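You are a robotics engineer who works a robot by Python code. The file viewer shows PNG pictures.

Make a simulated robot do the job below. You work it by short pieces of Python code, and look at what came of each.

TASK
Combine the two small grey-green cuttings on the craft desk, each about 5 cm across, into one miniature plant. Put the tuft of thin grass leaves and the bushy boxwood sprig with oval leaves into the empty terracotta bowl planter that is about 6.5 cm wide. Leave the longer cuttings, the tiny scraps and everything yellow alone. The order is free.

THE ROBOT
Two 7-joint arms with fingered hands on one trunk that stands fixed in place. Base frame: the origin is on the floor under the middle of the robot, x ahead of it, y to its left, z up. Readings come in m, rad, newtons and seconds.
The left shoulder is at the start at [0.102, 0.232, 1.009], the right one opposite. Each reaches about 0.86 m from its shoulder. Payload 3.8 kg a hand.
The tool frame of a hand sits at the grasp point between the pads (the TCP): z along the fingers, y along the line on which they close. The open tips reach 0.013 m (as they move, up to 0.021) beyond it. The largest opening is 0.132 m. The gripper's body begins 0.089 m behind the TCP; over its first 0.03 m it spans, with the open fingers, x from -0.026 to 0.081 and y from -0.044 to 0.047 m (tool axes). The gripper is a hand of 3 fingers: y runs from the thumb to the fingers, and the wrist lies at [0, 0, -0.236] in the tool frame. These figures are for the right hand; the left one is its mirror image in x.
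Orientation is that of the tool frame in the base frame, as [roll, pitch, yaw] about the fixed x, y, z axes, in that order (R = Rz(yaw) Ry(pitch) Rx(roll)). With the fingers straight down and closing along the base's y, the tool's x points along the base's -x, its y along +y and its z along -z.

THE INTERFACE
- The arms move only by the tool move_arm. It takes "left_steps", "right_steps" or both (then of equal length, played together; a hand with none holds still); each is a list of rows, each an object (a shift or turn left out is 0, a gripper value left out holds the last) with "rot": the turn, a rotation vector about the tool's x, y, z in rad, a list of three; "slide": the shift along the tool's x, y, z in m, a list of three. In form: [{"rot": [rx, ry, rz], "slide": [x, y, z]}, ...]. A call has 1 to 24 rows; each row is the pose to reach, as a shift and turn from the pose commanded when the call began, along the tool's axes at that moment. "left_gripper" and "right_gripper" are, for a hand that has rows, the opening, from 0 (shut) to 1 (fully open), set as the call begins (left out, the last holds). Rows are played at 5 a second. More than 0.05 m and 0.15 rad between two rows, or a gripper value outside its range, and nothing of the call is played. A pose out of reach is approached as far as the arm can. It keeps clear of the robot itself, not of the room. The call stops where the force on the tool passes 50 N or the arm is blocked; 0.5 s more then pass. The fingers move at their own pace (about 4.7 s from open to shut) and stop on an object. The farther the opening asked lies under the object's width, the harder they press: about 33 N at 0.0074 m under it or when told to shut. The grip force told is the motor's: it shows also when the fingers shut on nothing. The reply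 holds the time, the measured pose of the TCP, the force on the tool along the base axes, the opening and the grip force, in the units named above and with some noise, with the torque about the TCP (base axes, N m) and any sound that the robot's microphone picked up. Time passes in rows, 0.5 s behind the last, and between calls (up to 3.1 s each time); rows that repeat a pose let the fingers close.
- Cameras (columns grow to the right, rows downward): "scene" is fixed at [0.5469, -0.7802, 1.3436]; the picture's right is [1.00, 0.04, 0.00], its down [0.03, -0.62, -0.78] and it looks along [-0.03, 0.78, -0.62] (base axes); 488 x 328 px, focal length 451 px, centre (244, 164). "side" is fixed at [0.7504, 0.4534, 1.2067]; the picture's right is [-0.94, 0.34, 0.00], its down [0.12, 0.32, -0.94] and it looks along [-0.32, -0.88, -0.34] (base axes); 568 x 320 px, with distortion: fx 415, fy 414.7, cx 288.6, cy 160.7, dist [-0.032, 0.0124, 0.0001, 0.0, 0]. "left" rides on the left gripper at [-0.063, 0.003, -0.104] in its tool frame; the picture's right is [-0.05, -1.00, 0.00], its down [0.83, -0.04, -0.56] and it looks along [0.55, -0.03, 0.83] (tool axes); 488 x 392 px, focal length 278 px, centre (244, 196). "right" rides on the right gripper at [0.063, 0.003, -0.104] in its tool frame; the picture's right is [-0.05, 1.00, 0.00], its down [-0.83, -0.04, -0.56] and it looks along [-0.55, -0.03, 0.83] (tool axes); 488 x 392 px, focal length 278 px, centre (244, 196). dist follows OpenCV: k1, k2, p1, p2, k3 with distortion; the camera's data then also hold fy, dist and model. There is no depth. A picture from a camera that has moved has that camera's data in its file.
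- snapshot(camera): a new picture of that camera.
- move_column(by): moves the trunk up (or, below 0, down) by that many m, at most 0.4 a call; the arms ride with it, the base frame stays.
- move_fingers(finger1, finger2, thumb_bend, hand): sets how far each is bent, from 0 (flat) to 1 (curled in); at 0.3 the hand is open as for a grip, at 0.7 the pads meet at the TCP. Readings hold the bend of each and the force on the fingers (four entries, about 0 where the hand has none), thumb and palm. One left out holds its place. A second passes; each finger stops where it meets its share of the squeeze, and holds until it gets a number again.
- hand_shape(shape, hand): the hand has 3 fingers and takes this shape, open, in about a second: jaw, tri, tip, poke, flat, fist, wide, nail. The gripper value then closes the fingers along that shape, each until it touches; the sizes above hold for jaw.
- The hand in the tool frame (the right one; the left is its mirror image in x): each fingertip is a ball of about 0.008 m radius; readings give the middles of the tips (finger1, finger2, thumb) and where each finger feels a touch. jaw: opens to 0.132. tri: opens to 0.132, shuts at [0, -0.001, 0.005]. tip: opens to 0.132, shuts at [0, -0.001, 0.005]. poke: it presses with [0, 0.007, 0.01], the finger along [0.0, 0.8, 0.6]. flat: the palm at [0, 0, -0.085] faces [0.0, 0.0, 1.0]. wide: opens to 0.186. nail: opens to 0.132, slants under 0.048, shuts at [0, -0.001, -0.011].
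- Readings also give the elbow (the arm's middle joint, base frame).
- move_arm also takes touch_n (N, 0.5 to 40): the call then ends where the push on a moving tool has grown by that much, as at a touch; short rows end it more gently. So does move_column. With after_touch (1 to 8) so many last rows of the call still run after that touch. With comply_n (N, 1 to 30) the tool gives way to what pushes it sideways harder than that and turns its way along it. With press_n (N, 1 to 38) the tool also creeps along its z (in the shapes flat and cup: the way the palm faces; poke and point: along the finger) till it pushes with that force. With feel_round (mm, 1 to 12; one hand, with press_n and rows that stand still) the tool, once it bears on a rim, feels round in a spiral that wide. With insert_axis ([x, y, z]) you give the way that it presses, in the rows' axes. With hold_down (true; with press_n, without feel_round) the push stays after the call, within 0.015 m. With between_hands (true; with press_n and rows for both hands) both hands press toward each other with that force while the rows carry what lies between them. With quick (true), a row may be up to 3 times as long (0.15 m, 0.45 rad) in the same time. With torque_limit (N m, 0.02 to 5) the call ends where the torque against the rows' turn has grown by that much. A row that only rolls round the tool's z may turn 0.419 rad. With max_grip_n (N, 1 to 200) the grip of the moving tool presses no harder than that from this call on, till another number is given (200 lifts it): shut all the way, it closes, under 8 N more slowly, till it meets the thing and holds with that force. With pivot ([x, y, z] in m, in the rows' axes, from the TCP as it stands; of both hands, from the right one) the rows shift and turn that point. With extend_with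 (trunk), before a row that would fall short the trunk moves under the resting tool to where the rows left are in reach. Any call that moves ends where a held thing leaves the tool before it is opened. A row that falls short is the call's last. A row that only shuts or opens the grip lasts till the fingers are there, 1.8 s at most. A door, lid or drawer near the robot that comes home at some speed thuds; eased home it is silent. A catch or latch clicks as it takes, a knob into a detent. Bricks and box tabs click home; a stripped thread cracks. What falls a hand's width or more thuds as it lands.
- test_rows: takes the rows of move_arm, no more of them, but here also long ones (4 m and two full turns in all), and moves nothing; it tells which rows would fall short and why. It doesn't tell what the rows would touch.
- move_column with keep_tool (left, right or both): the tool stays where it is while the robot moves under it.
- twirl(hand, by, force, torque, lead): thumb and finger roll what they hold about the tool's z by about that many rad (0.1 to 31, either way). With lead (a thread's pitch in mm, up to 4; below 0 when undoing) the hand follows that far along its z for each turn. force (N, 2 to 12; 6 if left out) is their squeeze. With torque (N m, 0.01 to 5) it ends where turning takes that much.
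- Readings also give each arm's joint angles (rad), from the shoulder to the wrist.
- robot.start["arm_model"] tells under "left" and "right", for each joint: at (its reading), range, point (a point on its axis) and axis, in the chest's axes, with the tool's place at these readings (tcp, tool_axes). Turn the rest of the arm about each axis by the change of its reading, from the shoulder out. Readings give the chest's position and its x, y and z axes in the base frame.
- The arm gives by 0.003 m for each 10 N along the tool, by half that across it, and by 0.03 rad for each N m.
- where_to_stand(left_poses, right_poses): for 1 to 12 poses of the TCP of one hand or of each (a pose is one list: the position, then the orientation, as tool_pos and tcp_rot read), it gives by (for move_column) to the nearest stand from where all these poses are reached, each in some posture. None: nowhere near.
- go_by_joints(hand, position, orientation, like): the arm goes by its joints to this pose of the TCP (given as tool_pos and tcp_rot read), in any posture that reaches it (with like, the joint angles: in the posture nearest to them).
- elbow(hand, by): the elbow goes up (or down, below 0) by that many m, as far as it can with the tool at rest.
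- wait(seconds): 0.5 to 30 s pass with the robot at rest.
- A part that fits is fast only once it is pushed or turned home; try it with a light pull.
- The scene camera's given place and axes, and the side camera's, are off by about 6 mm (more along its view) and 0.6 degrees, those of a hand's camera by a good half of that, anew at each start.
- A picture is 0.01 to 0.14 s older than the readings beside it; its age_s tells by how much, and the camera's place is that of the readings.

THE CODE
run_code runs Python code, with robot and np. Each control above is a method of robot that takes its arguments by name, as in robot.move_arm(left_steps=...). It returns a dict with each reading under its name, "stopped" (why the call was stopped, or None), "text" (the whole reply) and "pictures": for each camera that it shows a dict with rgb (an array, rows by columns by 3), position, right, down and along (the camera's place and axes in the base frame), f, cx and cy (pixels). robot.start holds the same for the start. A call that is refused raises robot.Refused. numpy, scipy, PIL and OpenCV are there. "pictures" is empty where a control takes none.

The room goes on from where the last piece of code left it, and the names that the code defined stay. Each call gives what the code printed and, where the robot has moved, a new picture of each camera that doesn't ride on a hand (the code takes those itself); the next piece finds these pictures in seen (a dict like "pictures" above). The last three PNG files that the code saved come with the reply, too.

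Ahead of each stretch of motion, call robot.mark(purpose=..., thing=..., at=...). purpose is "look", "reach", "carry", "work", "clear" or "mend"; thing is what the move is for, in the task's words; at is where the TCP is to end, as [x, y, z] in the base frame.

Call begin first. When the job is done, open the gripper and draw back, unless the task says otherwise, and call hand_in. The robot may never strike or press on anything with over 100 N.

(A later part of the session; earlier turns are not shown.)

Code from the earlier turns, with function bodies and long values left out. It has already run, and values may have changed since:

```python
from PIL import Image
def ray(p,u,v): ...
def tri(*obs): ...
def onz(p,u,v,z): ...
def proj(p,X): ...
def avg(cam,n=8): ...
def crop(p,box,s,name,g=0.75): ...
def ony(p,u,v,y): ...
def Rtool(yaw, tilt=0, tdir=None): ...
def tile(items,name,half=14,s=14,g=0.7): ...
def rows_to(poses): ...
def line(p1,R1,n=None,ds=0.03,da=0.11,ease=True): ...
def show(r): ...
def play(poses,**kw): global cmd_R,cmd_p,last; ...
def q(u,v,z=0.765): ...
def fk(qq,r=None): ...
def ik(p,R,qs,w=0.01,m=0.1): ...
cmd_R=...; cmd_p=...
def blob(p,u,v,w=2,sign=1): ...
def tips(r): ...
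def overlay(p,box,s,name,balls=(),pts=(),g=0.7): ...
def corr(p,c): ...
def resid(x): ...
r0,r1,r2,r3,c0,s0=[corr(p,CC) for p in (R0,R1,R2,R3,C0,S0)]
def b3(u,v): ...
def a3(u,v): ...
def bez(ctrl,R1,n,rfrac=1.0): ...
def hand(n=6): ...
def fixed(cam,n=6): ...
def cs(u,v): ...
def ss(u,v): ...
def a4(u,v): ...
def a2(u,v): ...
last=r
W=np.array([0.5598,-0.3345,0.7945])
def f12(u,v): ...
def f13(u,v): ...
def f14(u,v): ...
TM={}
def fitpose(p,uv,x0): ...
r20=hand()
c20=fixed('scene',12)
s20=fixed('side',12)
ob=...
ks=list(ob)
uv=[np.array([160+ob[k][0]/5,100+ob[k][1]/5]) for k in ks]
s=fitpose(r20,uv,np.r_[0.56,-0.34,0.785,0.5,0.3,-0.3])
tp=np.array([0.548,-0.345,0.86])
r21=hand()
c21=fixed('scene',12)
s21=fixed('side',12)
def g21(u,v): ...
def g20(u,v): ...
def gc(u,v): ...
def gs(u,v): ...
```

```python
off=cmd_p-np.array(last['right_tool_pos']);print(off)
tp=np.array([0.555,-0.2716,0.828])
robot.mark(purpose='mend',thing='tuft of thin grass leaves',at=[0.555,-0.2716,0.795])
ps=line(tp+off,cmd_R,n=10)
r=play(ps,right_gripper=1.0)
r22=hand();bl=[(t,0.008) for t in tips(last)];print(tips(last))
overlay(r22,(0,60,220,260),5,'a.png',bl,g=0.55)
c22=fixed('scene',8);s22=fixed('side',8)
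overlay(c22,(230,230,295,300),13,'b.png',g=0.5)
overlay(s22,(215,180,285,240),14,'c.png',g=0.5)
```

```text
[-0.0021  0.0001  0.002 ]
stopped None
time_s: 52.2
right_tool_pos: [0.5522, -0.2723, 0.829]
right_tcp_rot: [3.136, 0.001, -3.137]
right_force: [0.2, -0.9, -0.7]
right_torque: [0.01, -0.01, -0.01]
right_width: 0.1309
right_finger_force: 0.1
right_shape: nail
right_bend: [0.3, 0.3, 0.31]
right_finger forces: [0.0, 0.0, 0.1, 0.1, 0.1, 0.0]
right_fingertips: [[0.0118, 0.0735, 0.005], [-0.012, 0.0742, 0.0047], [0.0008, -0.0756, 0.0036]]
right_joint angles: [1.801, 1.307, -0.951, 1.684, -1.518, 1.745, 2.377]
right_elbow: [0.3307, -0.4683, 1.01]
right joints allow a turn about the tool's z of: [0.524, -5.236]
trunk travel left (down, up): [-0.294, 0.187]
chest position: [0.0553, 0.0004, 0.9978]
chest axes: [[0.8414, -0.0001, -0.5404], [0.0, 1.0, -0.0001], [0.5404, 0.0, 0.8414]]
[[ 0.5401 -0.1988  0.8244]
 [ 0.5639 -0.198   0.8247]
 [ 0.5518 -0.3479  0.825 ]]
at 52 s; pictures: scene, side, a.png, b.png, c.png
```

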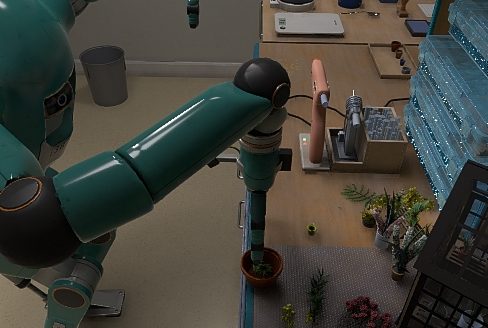

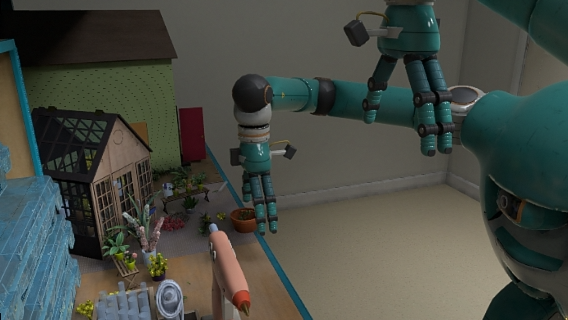

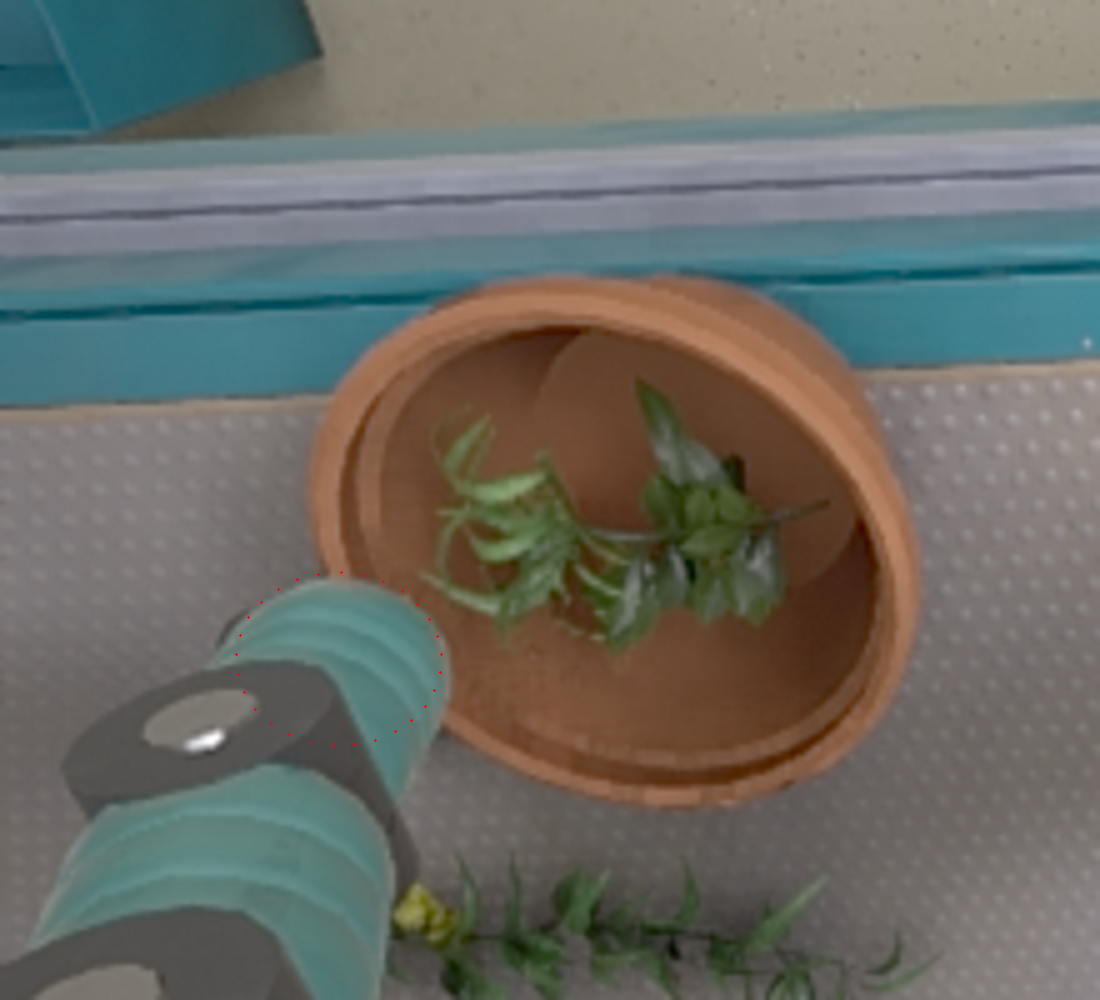

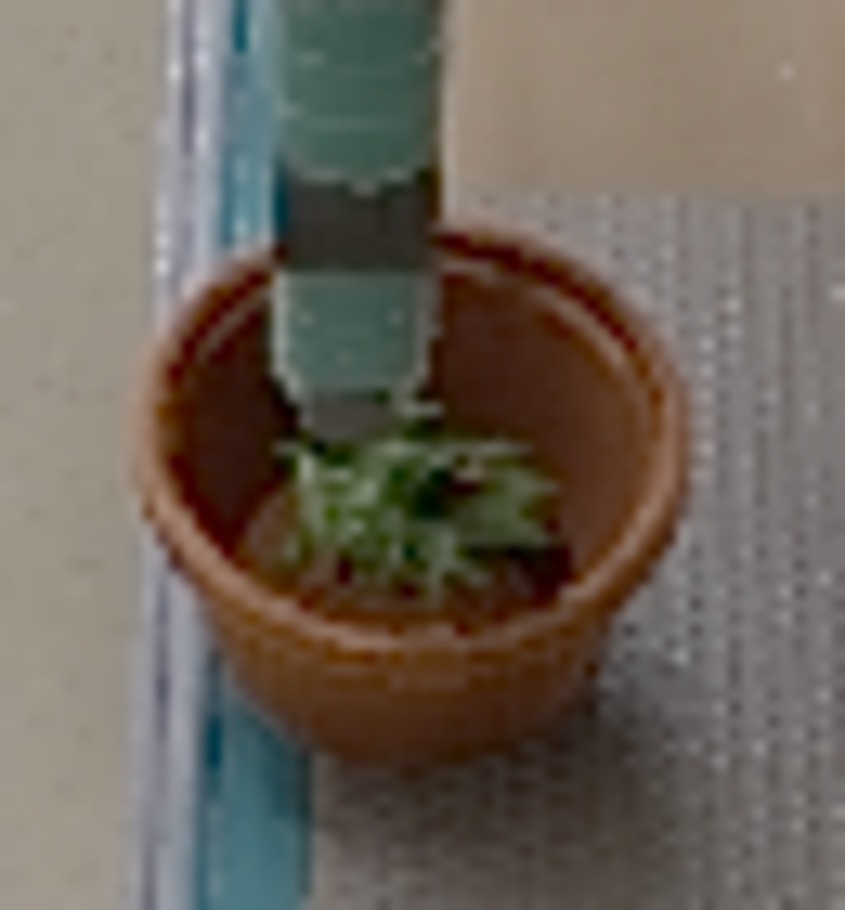

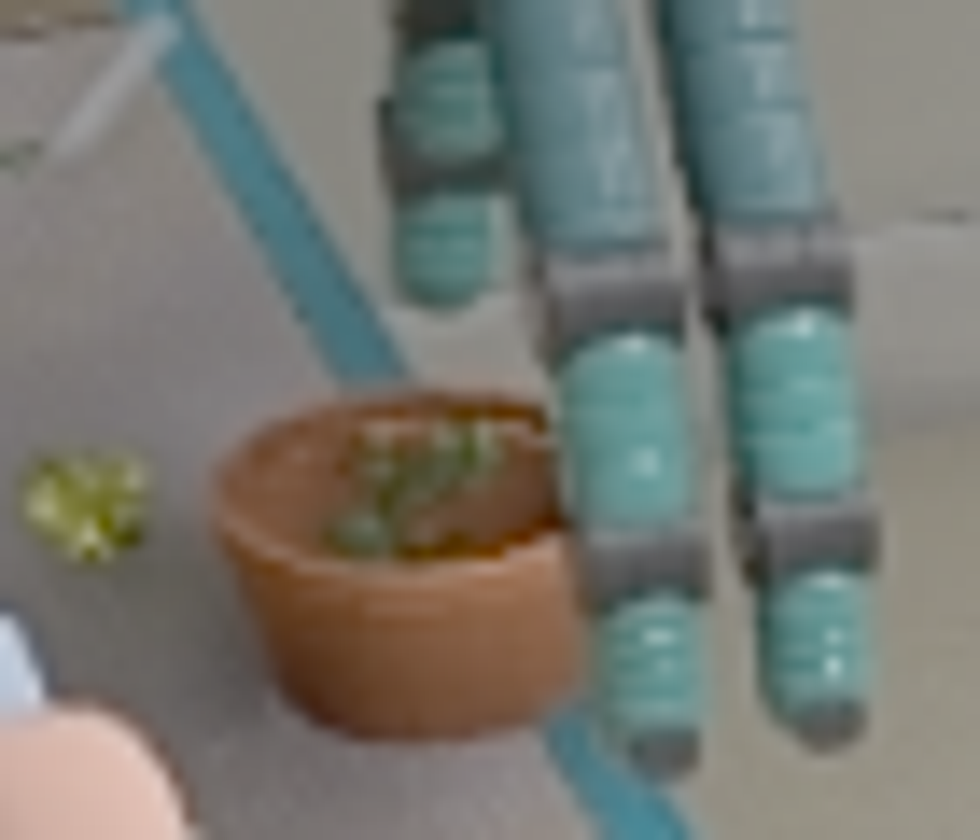

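```python
def g22(u,v):return (r22,u/5,60+v/5)
print('stem',tri(g21(450,497),g20(548,370),g22(541,453)))
print('far2',tri(g21(258,652),g20(325,498),g22(423,572)))
print('left',tri(g21(327,458),g20(414,312),g22(492,413)))
print('mid',tri(g21(400,600),g20(480,460),g22(545,545)))
tp=cmd_p+np.array([0.0015,0.005,-0.034])
r=play(bez([cmd_p+[0.0015,0.005,-0.008],cmd_p+[0.0015,0.005,-0.015],tp],cmd_R,12),touch_n=2.0)
r23=hand();print(tips(last))
overlay(r23,(0,100,220,300),5,'a.png',g=0.55)
c23=fixed('scene',8);s23=fixed('side',8)
overlay(c23,(230,230,295,300),13,'b.png',g=0.5)
overlay(s23,(215,180,285,240),14,'c.png',g=0.5)
```

```text
stem (array([ 0.5441, -0.3389,  0.7955]), [0.0013, 0.0007, 0.0008])
far2 (array([ 0.5595, -0.3588,  0.792 ]), [0.0015, 0.0012, 0.0009])
left (array([ 0.5449, -0.3504,  0.7816]), [0.0013, 0.0007, 0.0008])
mid (array([ 0.5565, -0.3444,  0.7907]), [0.002, 0.0008, 0.0017])
stopped stopped in row 11 (right hand): the force on the tool changed by as much as was asked; the commanded pose now lies on the row's line, as far along as the tool got
time_s: 54.9
right_tool_pos: [0.5557, -0.267, 0.8012]
right_tcp_rot: [3.139, 0.0, -3.139]
right_force: [-0.1, -0.9, 1.4]
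right_torque: [-0.14, -0.04, -0.05]
right_width: 0.1317
right_finger_force: 0.0
right_shape: nail
right_bend: [0.3, 0.3, 0.3]
right_finger forces: [0.0, 0.0, 0.0, 0.1, 2.1, 0.0]
right_fingertips: [[0.0118, 0.0735, 0.005], [-0.012, 0.0742, 0.0047], [0.0008, -0.0756, 0.0036]]
right_touch: [-, -, [-0.0004, -0.0748, 0.009]]
right_joint angles: [1.761, 1.285, -0.969, 1.689, -1.557, 1.7, 2.389]
right_elbow: [0.3297, -0.4622, 1.0008]
right joints allow a turn about the tool's z of: [0.524, -5.236]
trunk travel left (down, up): [-0.297, 0.185]
chest position: [0.0551, 0.0003, 0.9978]
chest axes: [[0.8415, 0.0, -0.5403], [0.0, 1.0, 0.0], [0.5403, 0.0, 0.8415]]
stopped in row 11 (right hand): the force on the tool changed by as much as was asked; the commanded pose now lies on the row's line, as far along as the tool got
[[ 0.5437 -0.1935  0.7964]
 [ 0.5675 -0.1928  0.7967]
 [ 0.5551 -0.3426  0.7974]]
at 55 s; pictures: scene, side, a.png, b.png, c.png
```

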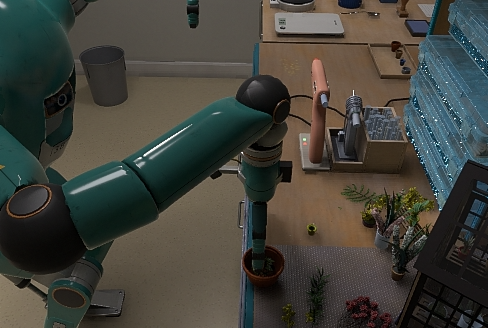

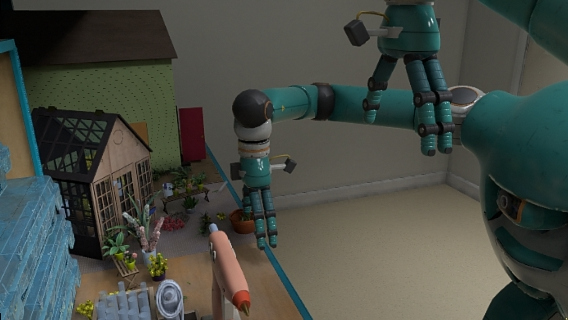

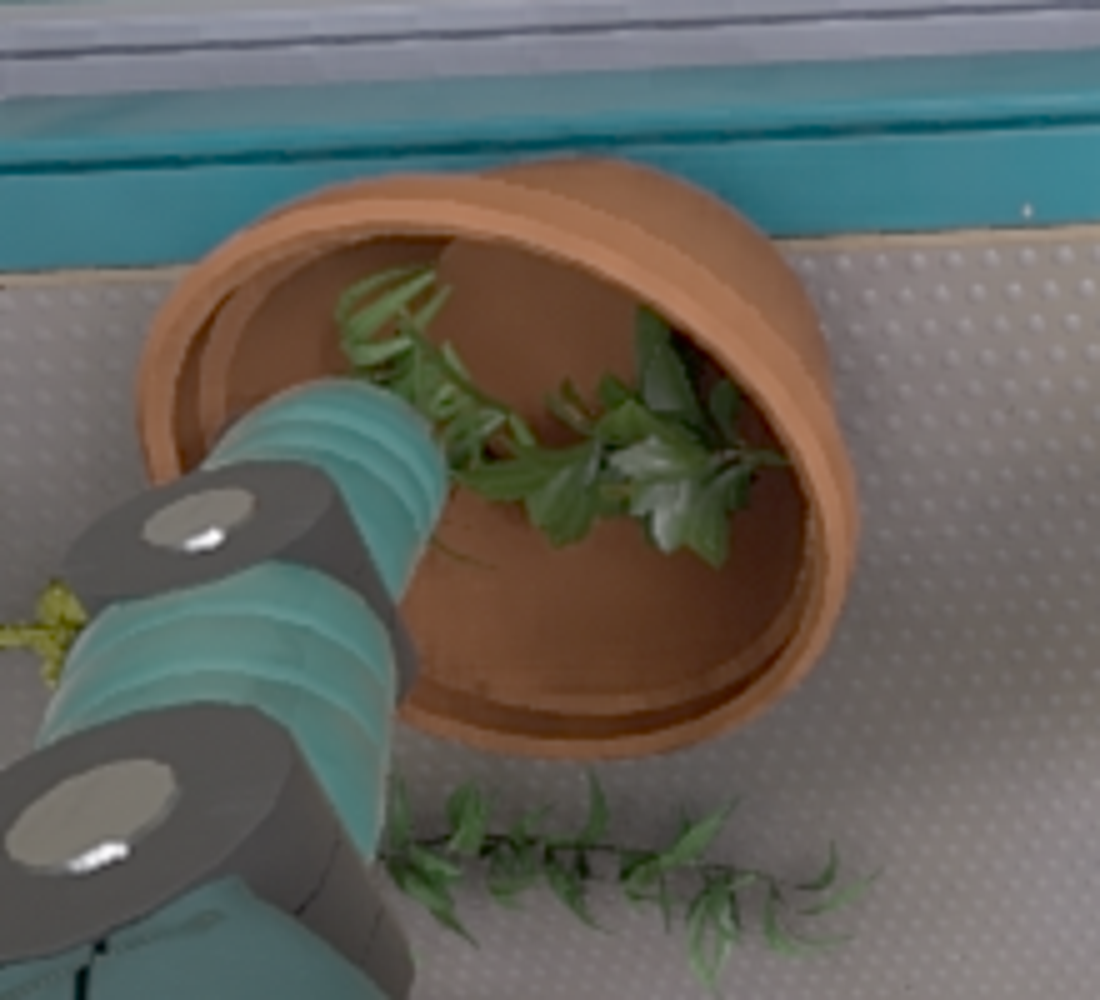

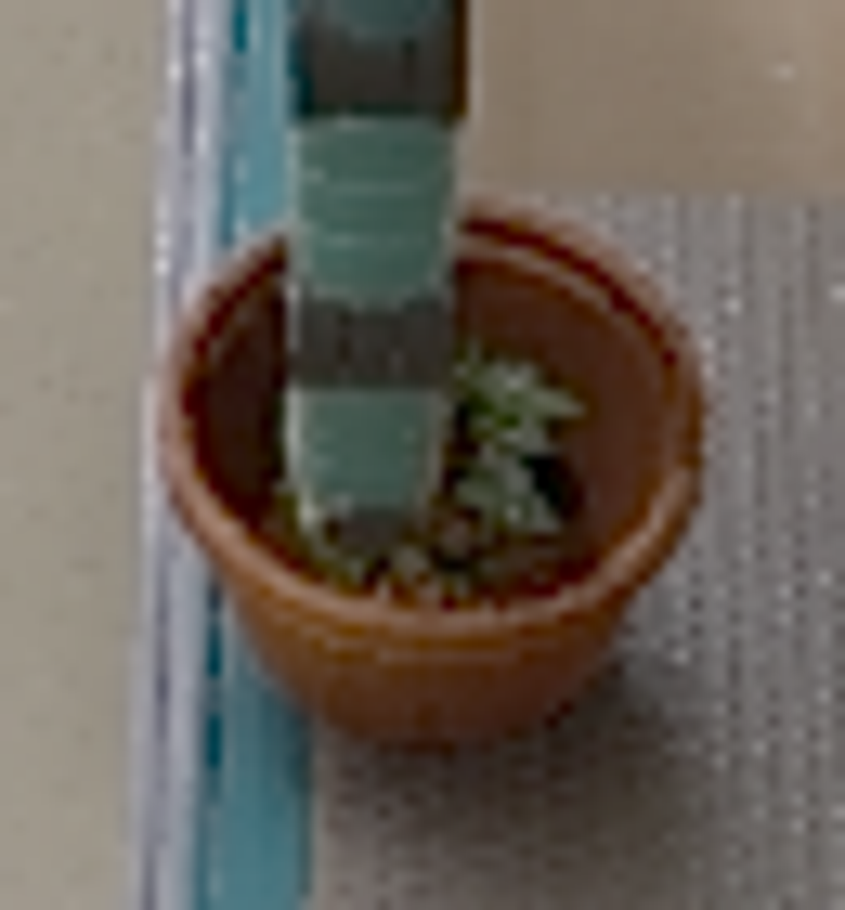

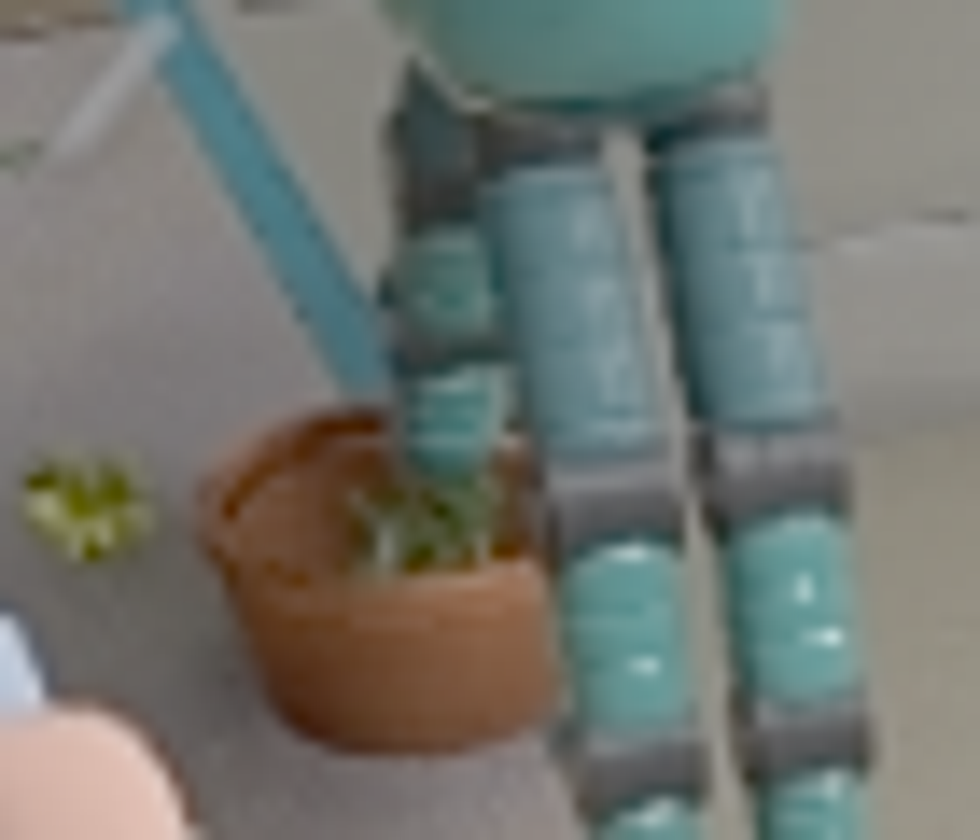

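```python
tp=np.array([0.50,-0.315,0.92])
robot.mark(purpose='clear',thing='terracotta bowl planter',at=tp.tolist())
ps=bez([cmd_p+[0,0,0.05],cmd_p+[0,0,0.085],tp],cmd_R,11)
t=robot.test_rows(right_steps=rows_to(ps));print(t['text'])
r=play(ps)
r24=hand()
u,v=proj(r24,W).astype(int)
overlay(r24,(u-50,v-50,u+50,v+50),10,'a.png',g=0.55);print(u-50,v-50)
c24=fixed('scene',12);s24=fixed('side',12)
overlay(c24,(230,230,295,300),13,'b.png',g=0.5)
overlay(s24,(222,195,268,240),20,'c.png',g=0.5)
```

```text
every row is in reach
right fingertips at the last pose, as now bent (base frame): [[0.487, -0.242, 0.916], [0.511, -0.242, 0.916], [0.499, -0.391, 0.916]]
stopped None
time_s: 57.6
right_tool_pos: [0.4988, -0.3171, 0.921]
right_tcp_rot: [3.138, 0.0, -3.137]
right_force: [-0.6, 0.1, 0.0]
right_torque: [-0.03, -0.01, -0.02]
right_width: 0.1312
right_finger_force: 0.1
right_shape: nail
right_bend: [0.3, 0.3, 0.31]
right_finger forces: [0.0, 0.1, 0.1, 0.0, 0.1, 0.0]
right_fingertips: [[0.0118, 0.0735, 0.005], [-0.012, 0.0742, 0.0047], [0.0008, -0.0756, 0.0036]]
right_joint angles: [1.939, 1.524, -0.925, 1.792, -1.323, 1.869, 2.363]
right_elbow: [0.2798, -0.4976, 1.0607]
right joints allow a turn about the tool's z of: [0.524, -5.411]
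trunk travel left (down, up): [-0.297, 0.185]
chest position: [0.0562, 0.0001, 0.9989]
chest axes: [[0.8417, 0.0, -0.5399], [0.0, 1.0, 0.0], [0.5399, 0.0, 0.8417]]
169 123
at 58 s; pictures: scene, side, a.png, b.png, c.png
```

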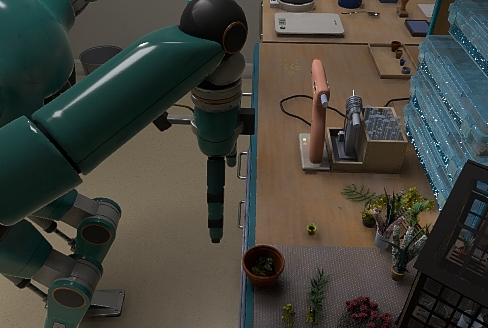

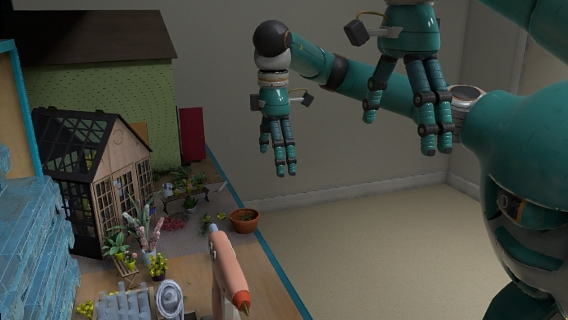

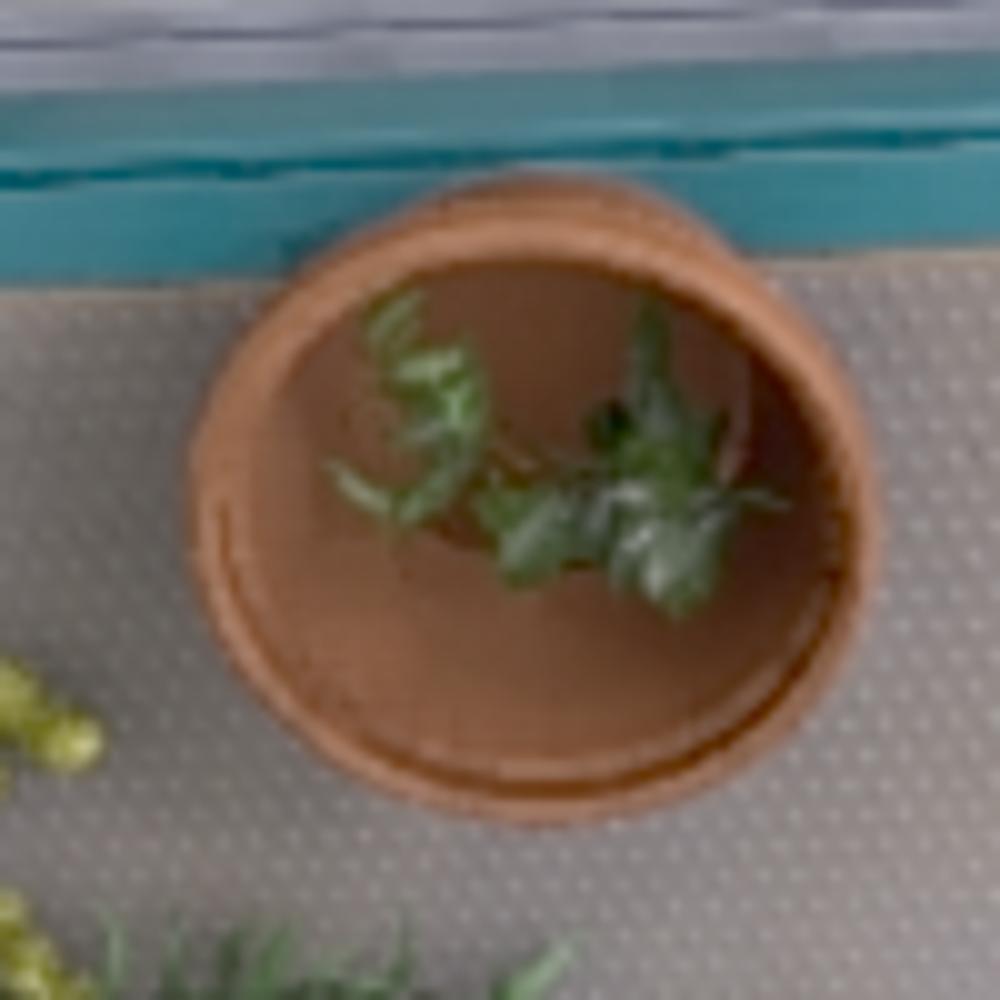

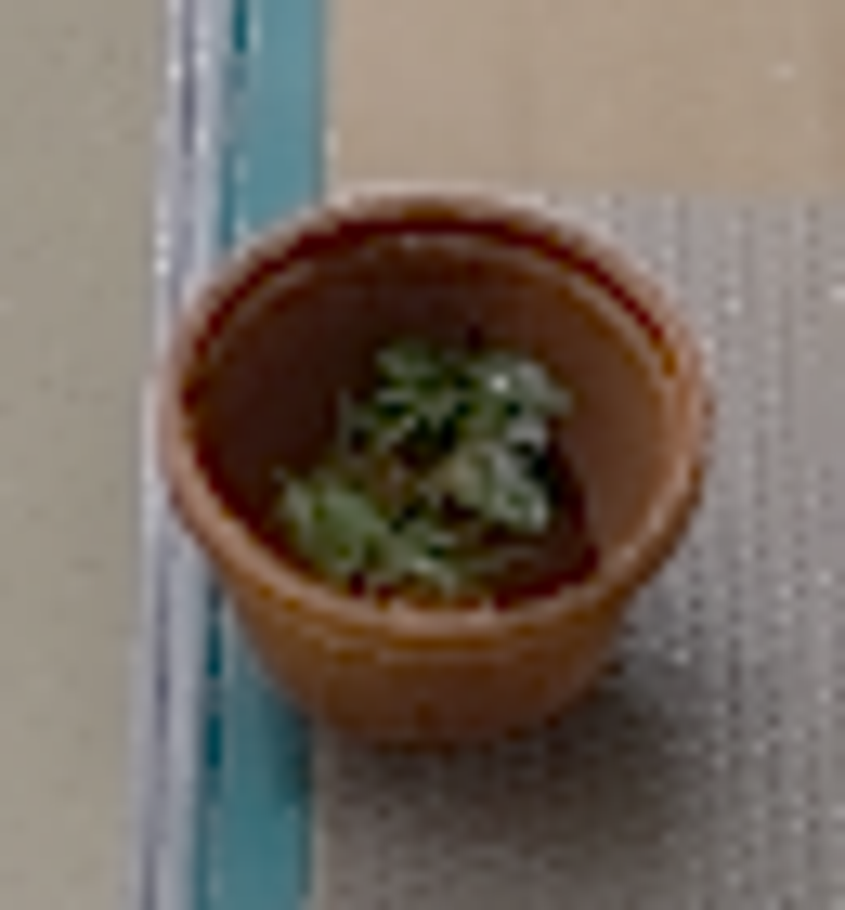

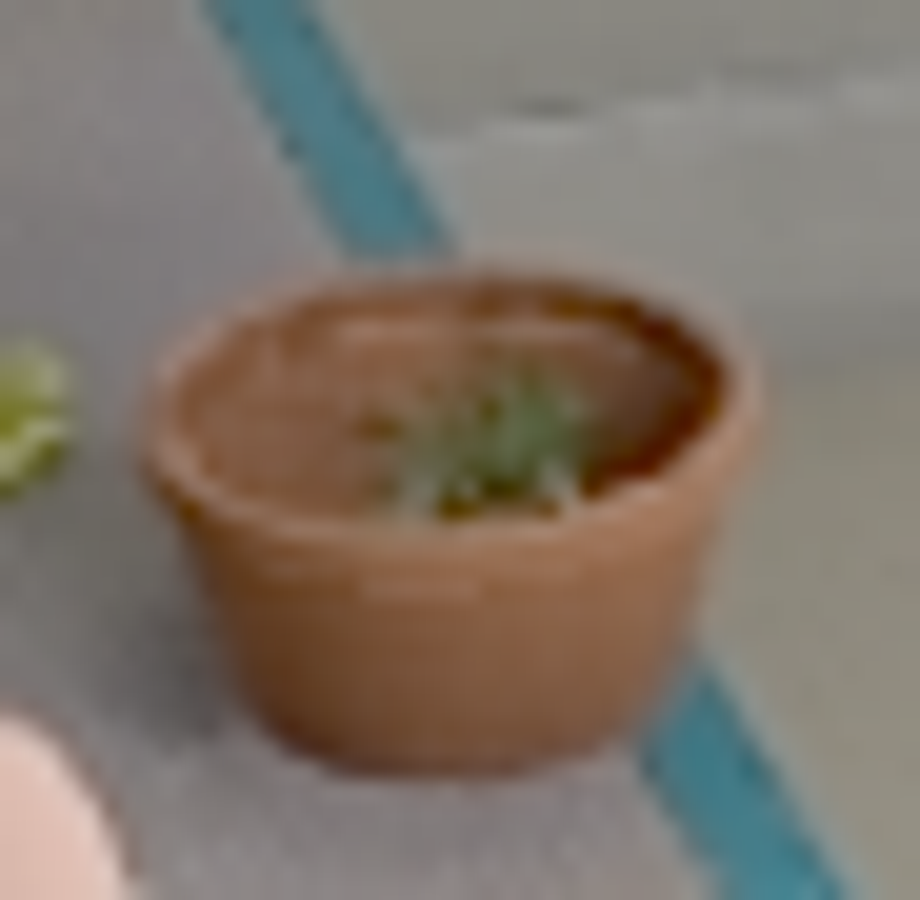

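```python
h=lambda u,v:(r24,169+u/10,123+v/10)
gc=lambda u,v:(c24,230+u/13,230+v/13)
gs=lambda u,v:(s24,222+u/20,195+v/20)
print('tuft',tri(h(430,430),gc(385,540),gs(495,425)))
print('sprig',tri(h(630,500),gc(470,420)))
print('rim',tri(h(540,525),gc(437,415),gs(455,412)))
def pair(a,b,box,s,name):
    ims=[Image.fromarray(np.clip(255*(p['rgb']/255)**0.7,0,255).astype(np.uint8)).crop(box) for p in (a,b)]
    im=Image.fromarray(np.hstack([np.asarray(i) for i in ims]));im.resize((im.width*s,im.height*s),Image.BICUBIC).save(name)
pair(c0,c24,(235,150,460,328),3,'a.png');pair(s0,s24,(90,150,270,300),4,'b.png')
```

```text
tuft (array([ 0.5563, -0.3423,  0.7839]), [0.0003, 0.001, 0.0012])
sprig (array([ 0.5671, -0.3232,  0.7817]), [0.0004, 0.0004])
rim (array([ 0.5627, -0.3311,  0.7925]), [0.0004, 0.0004, 0.0006])
at 58 s; pictures: a.png, b.png
```

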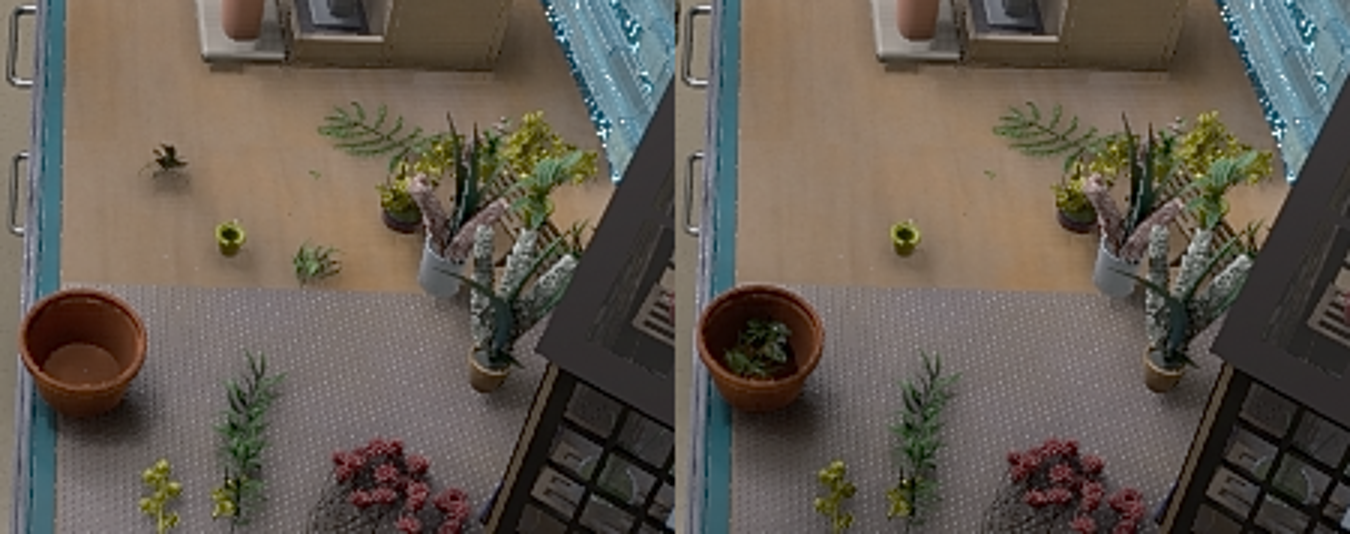

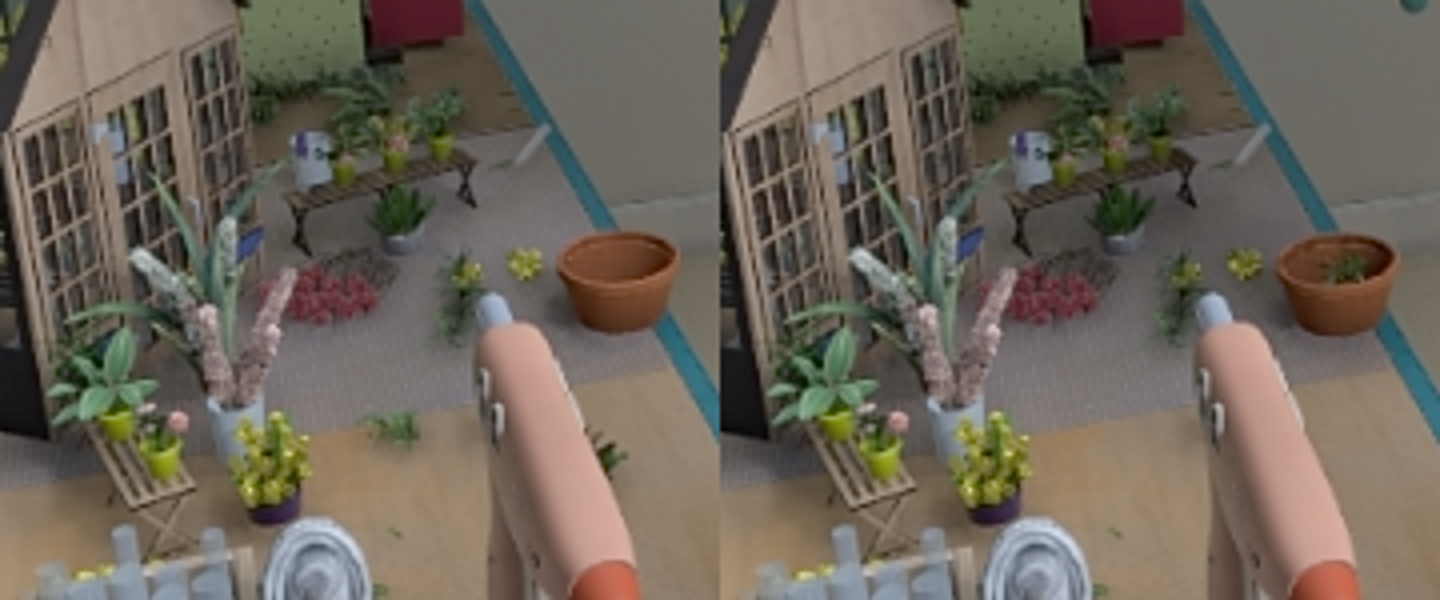

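Request:
hand_in()

```text
Handed in.
```

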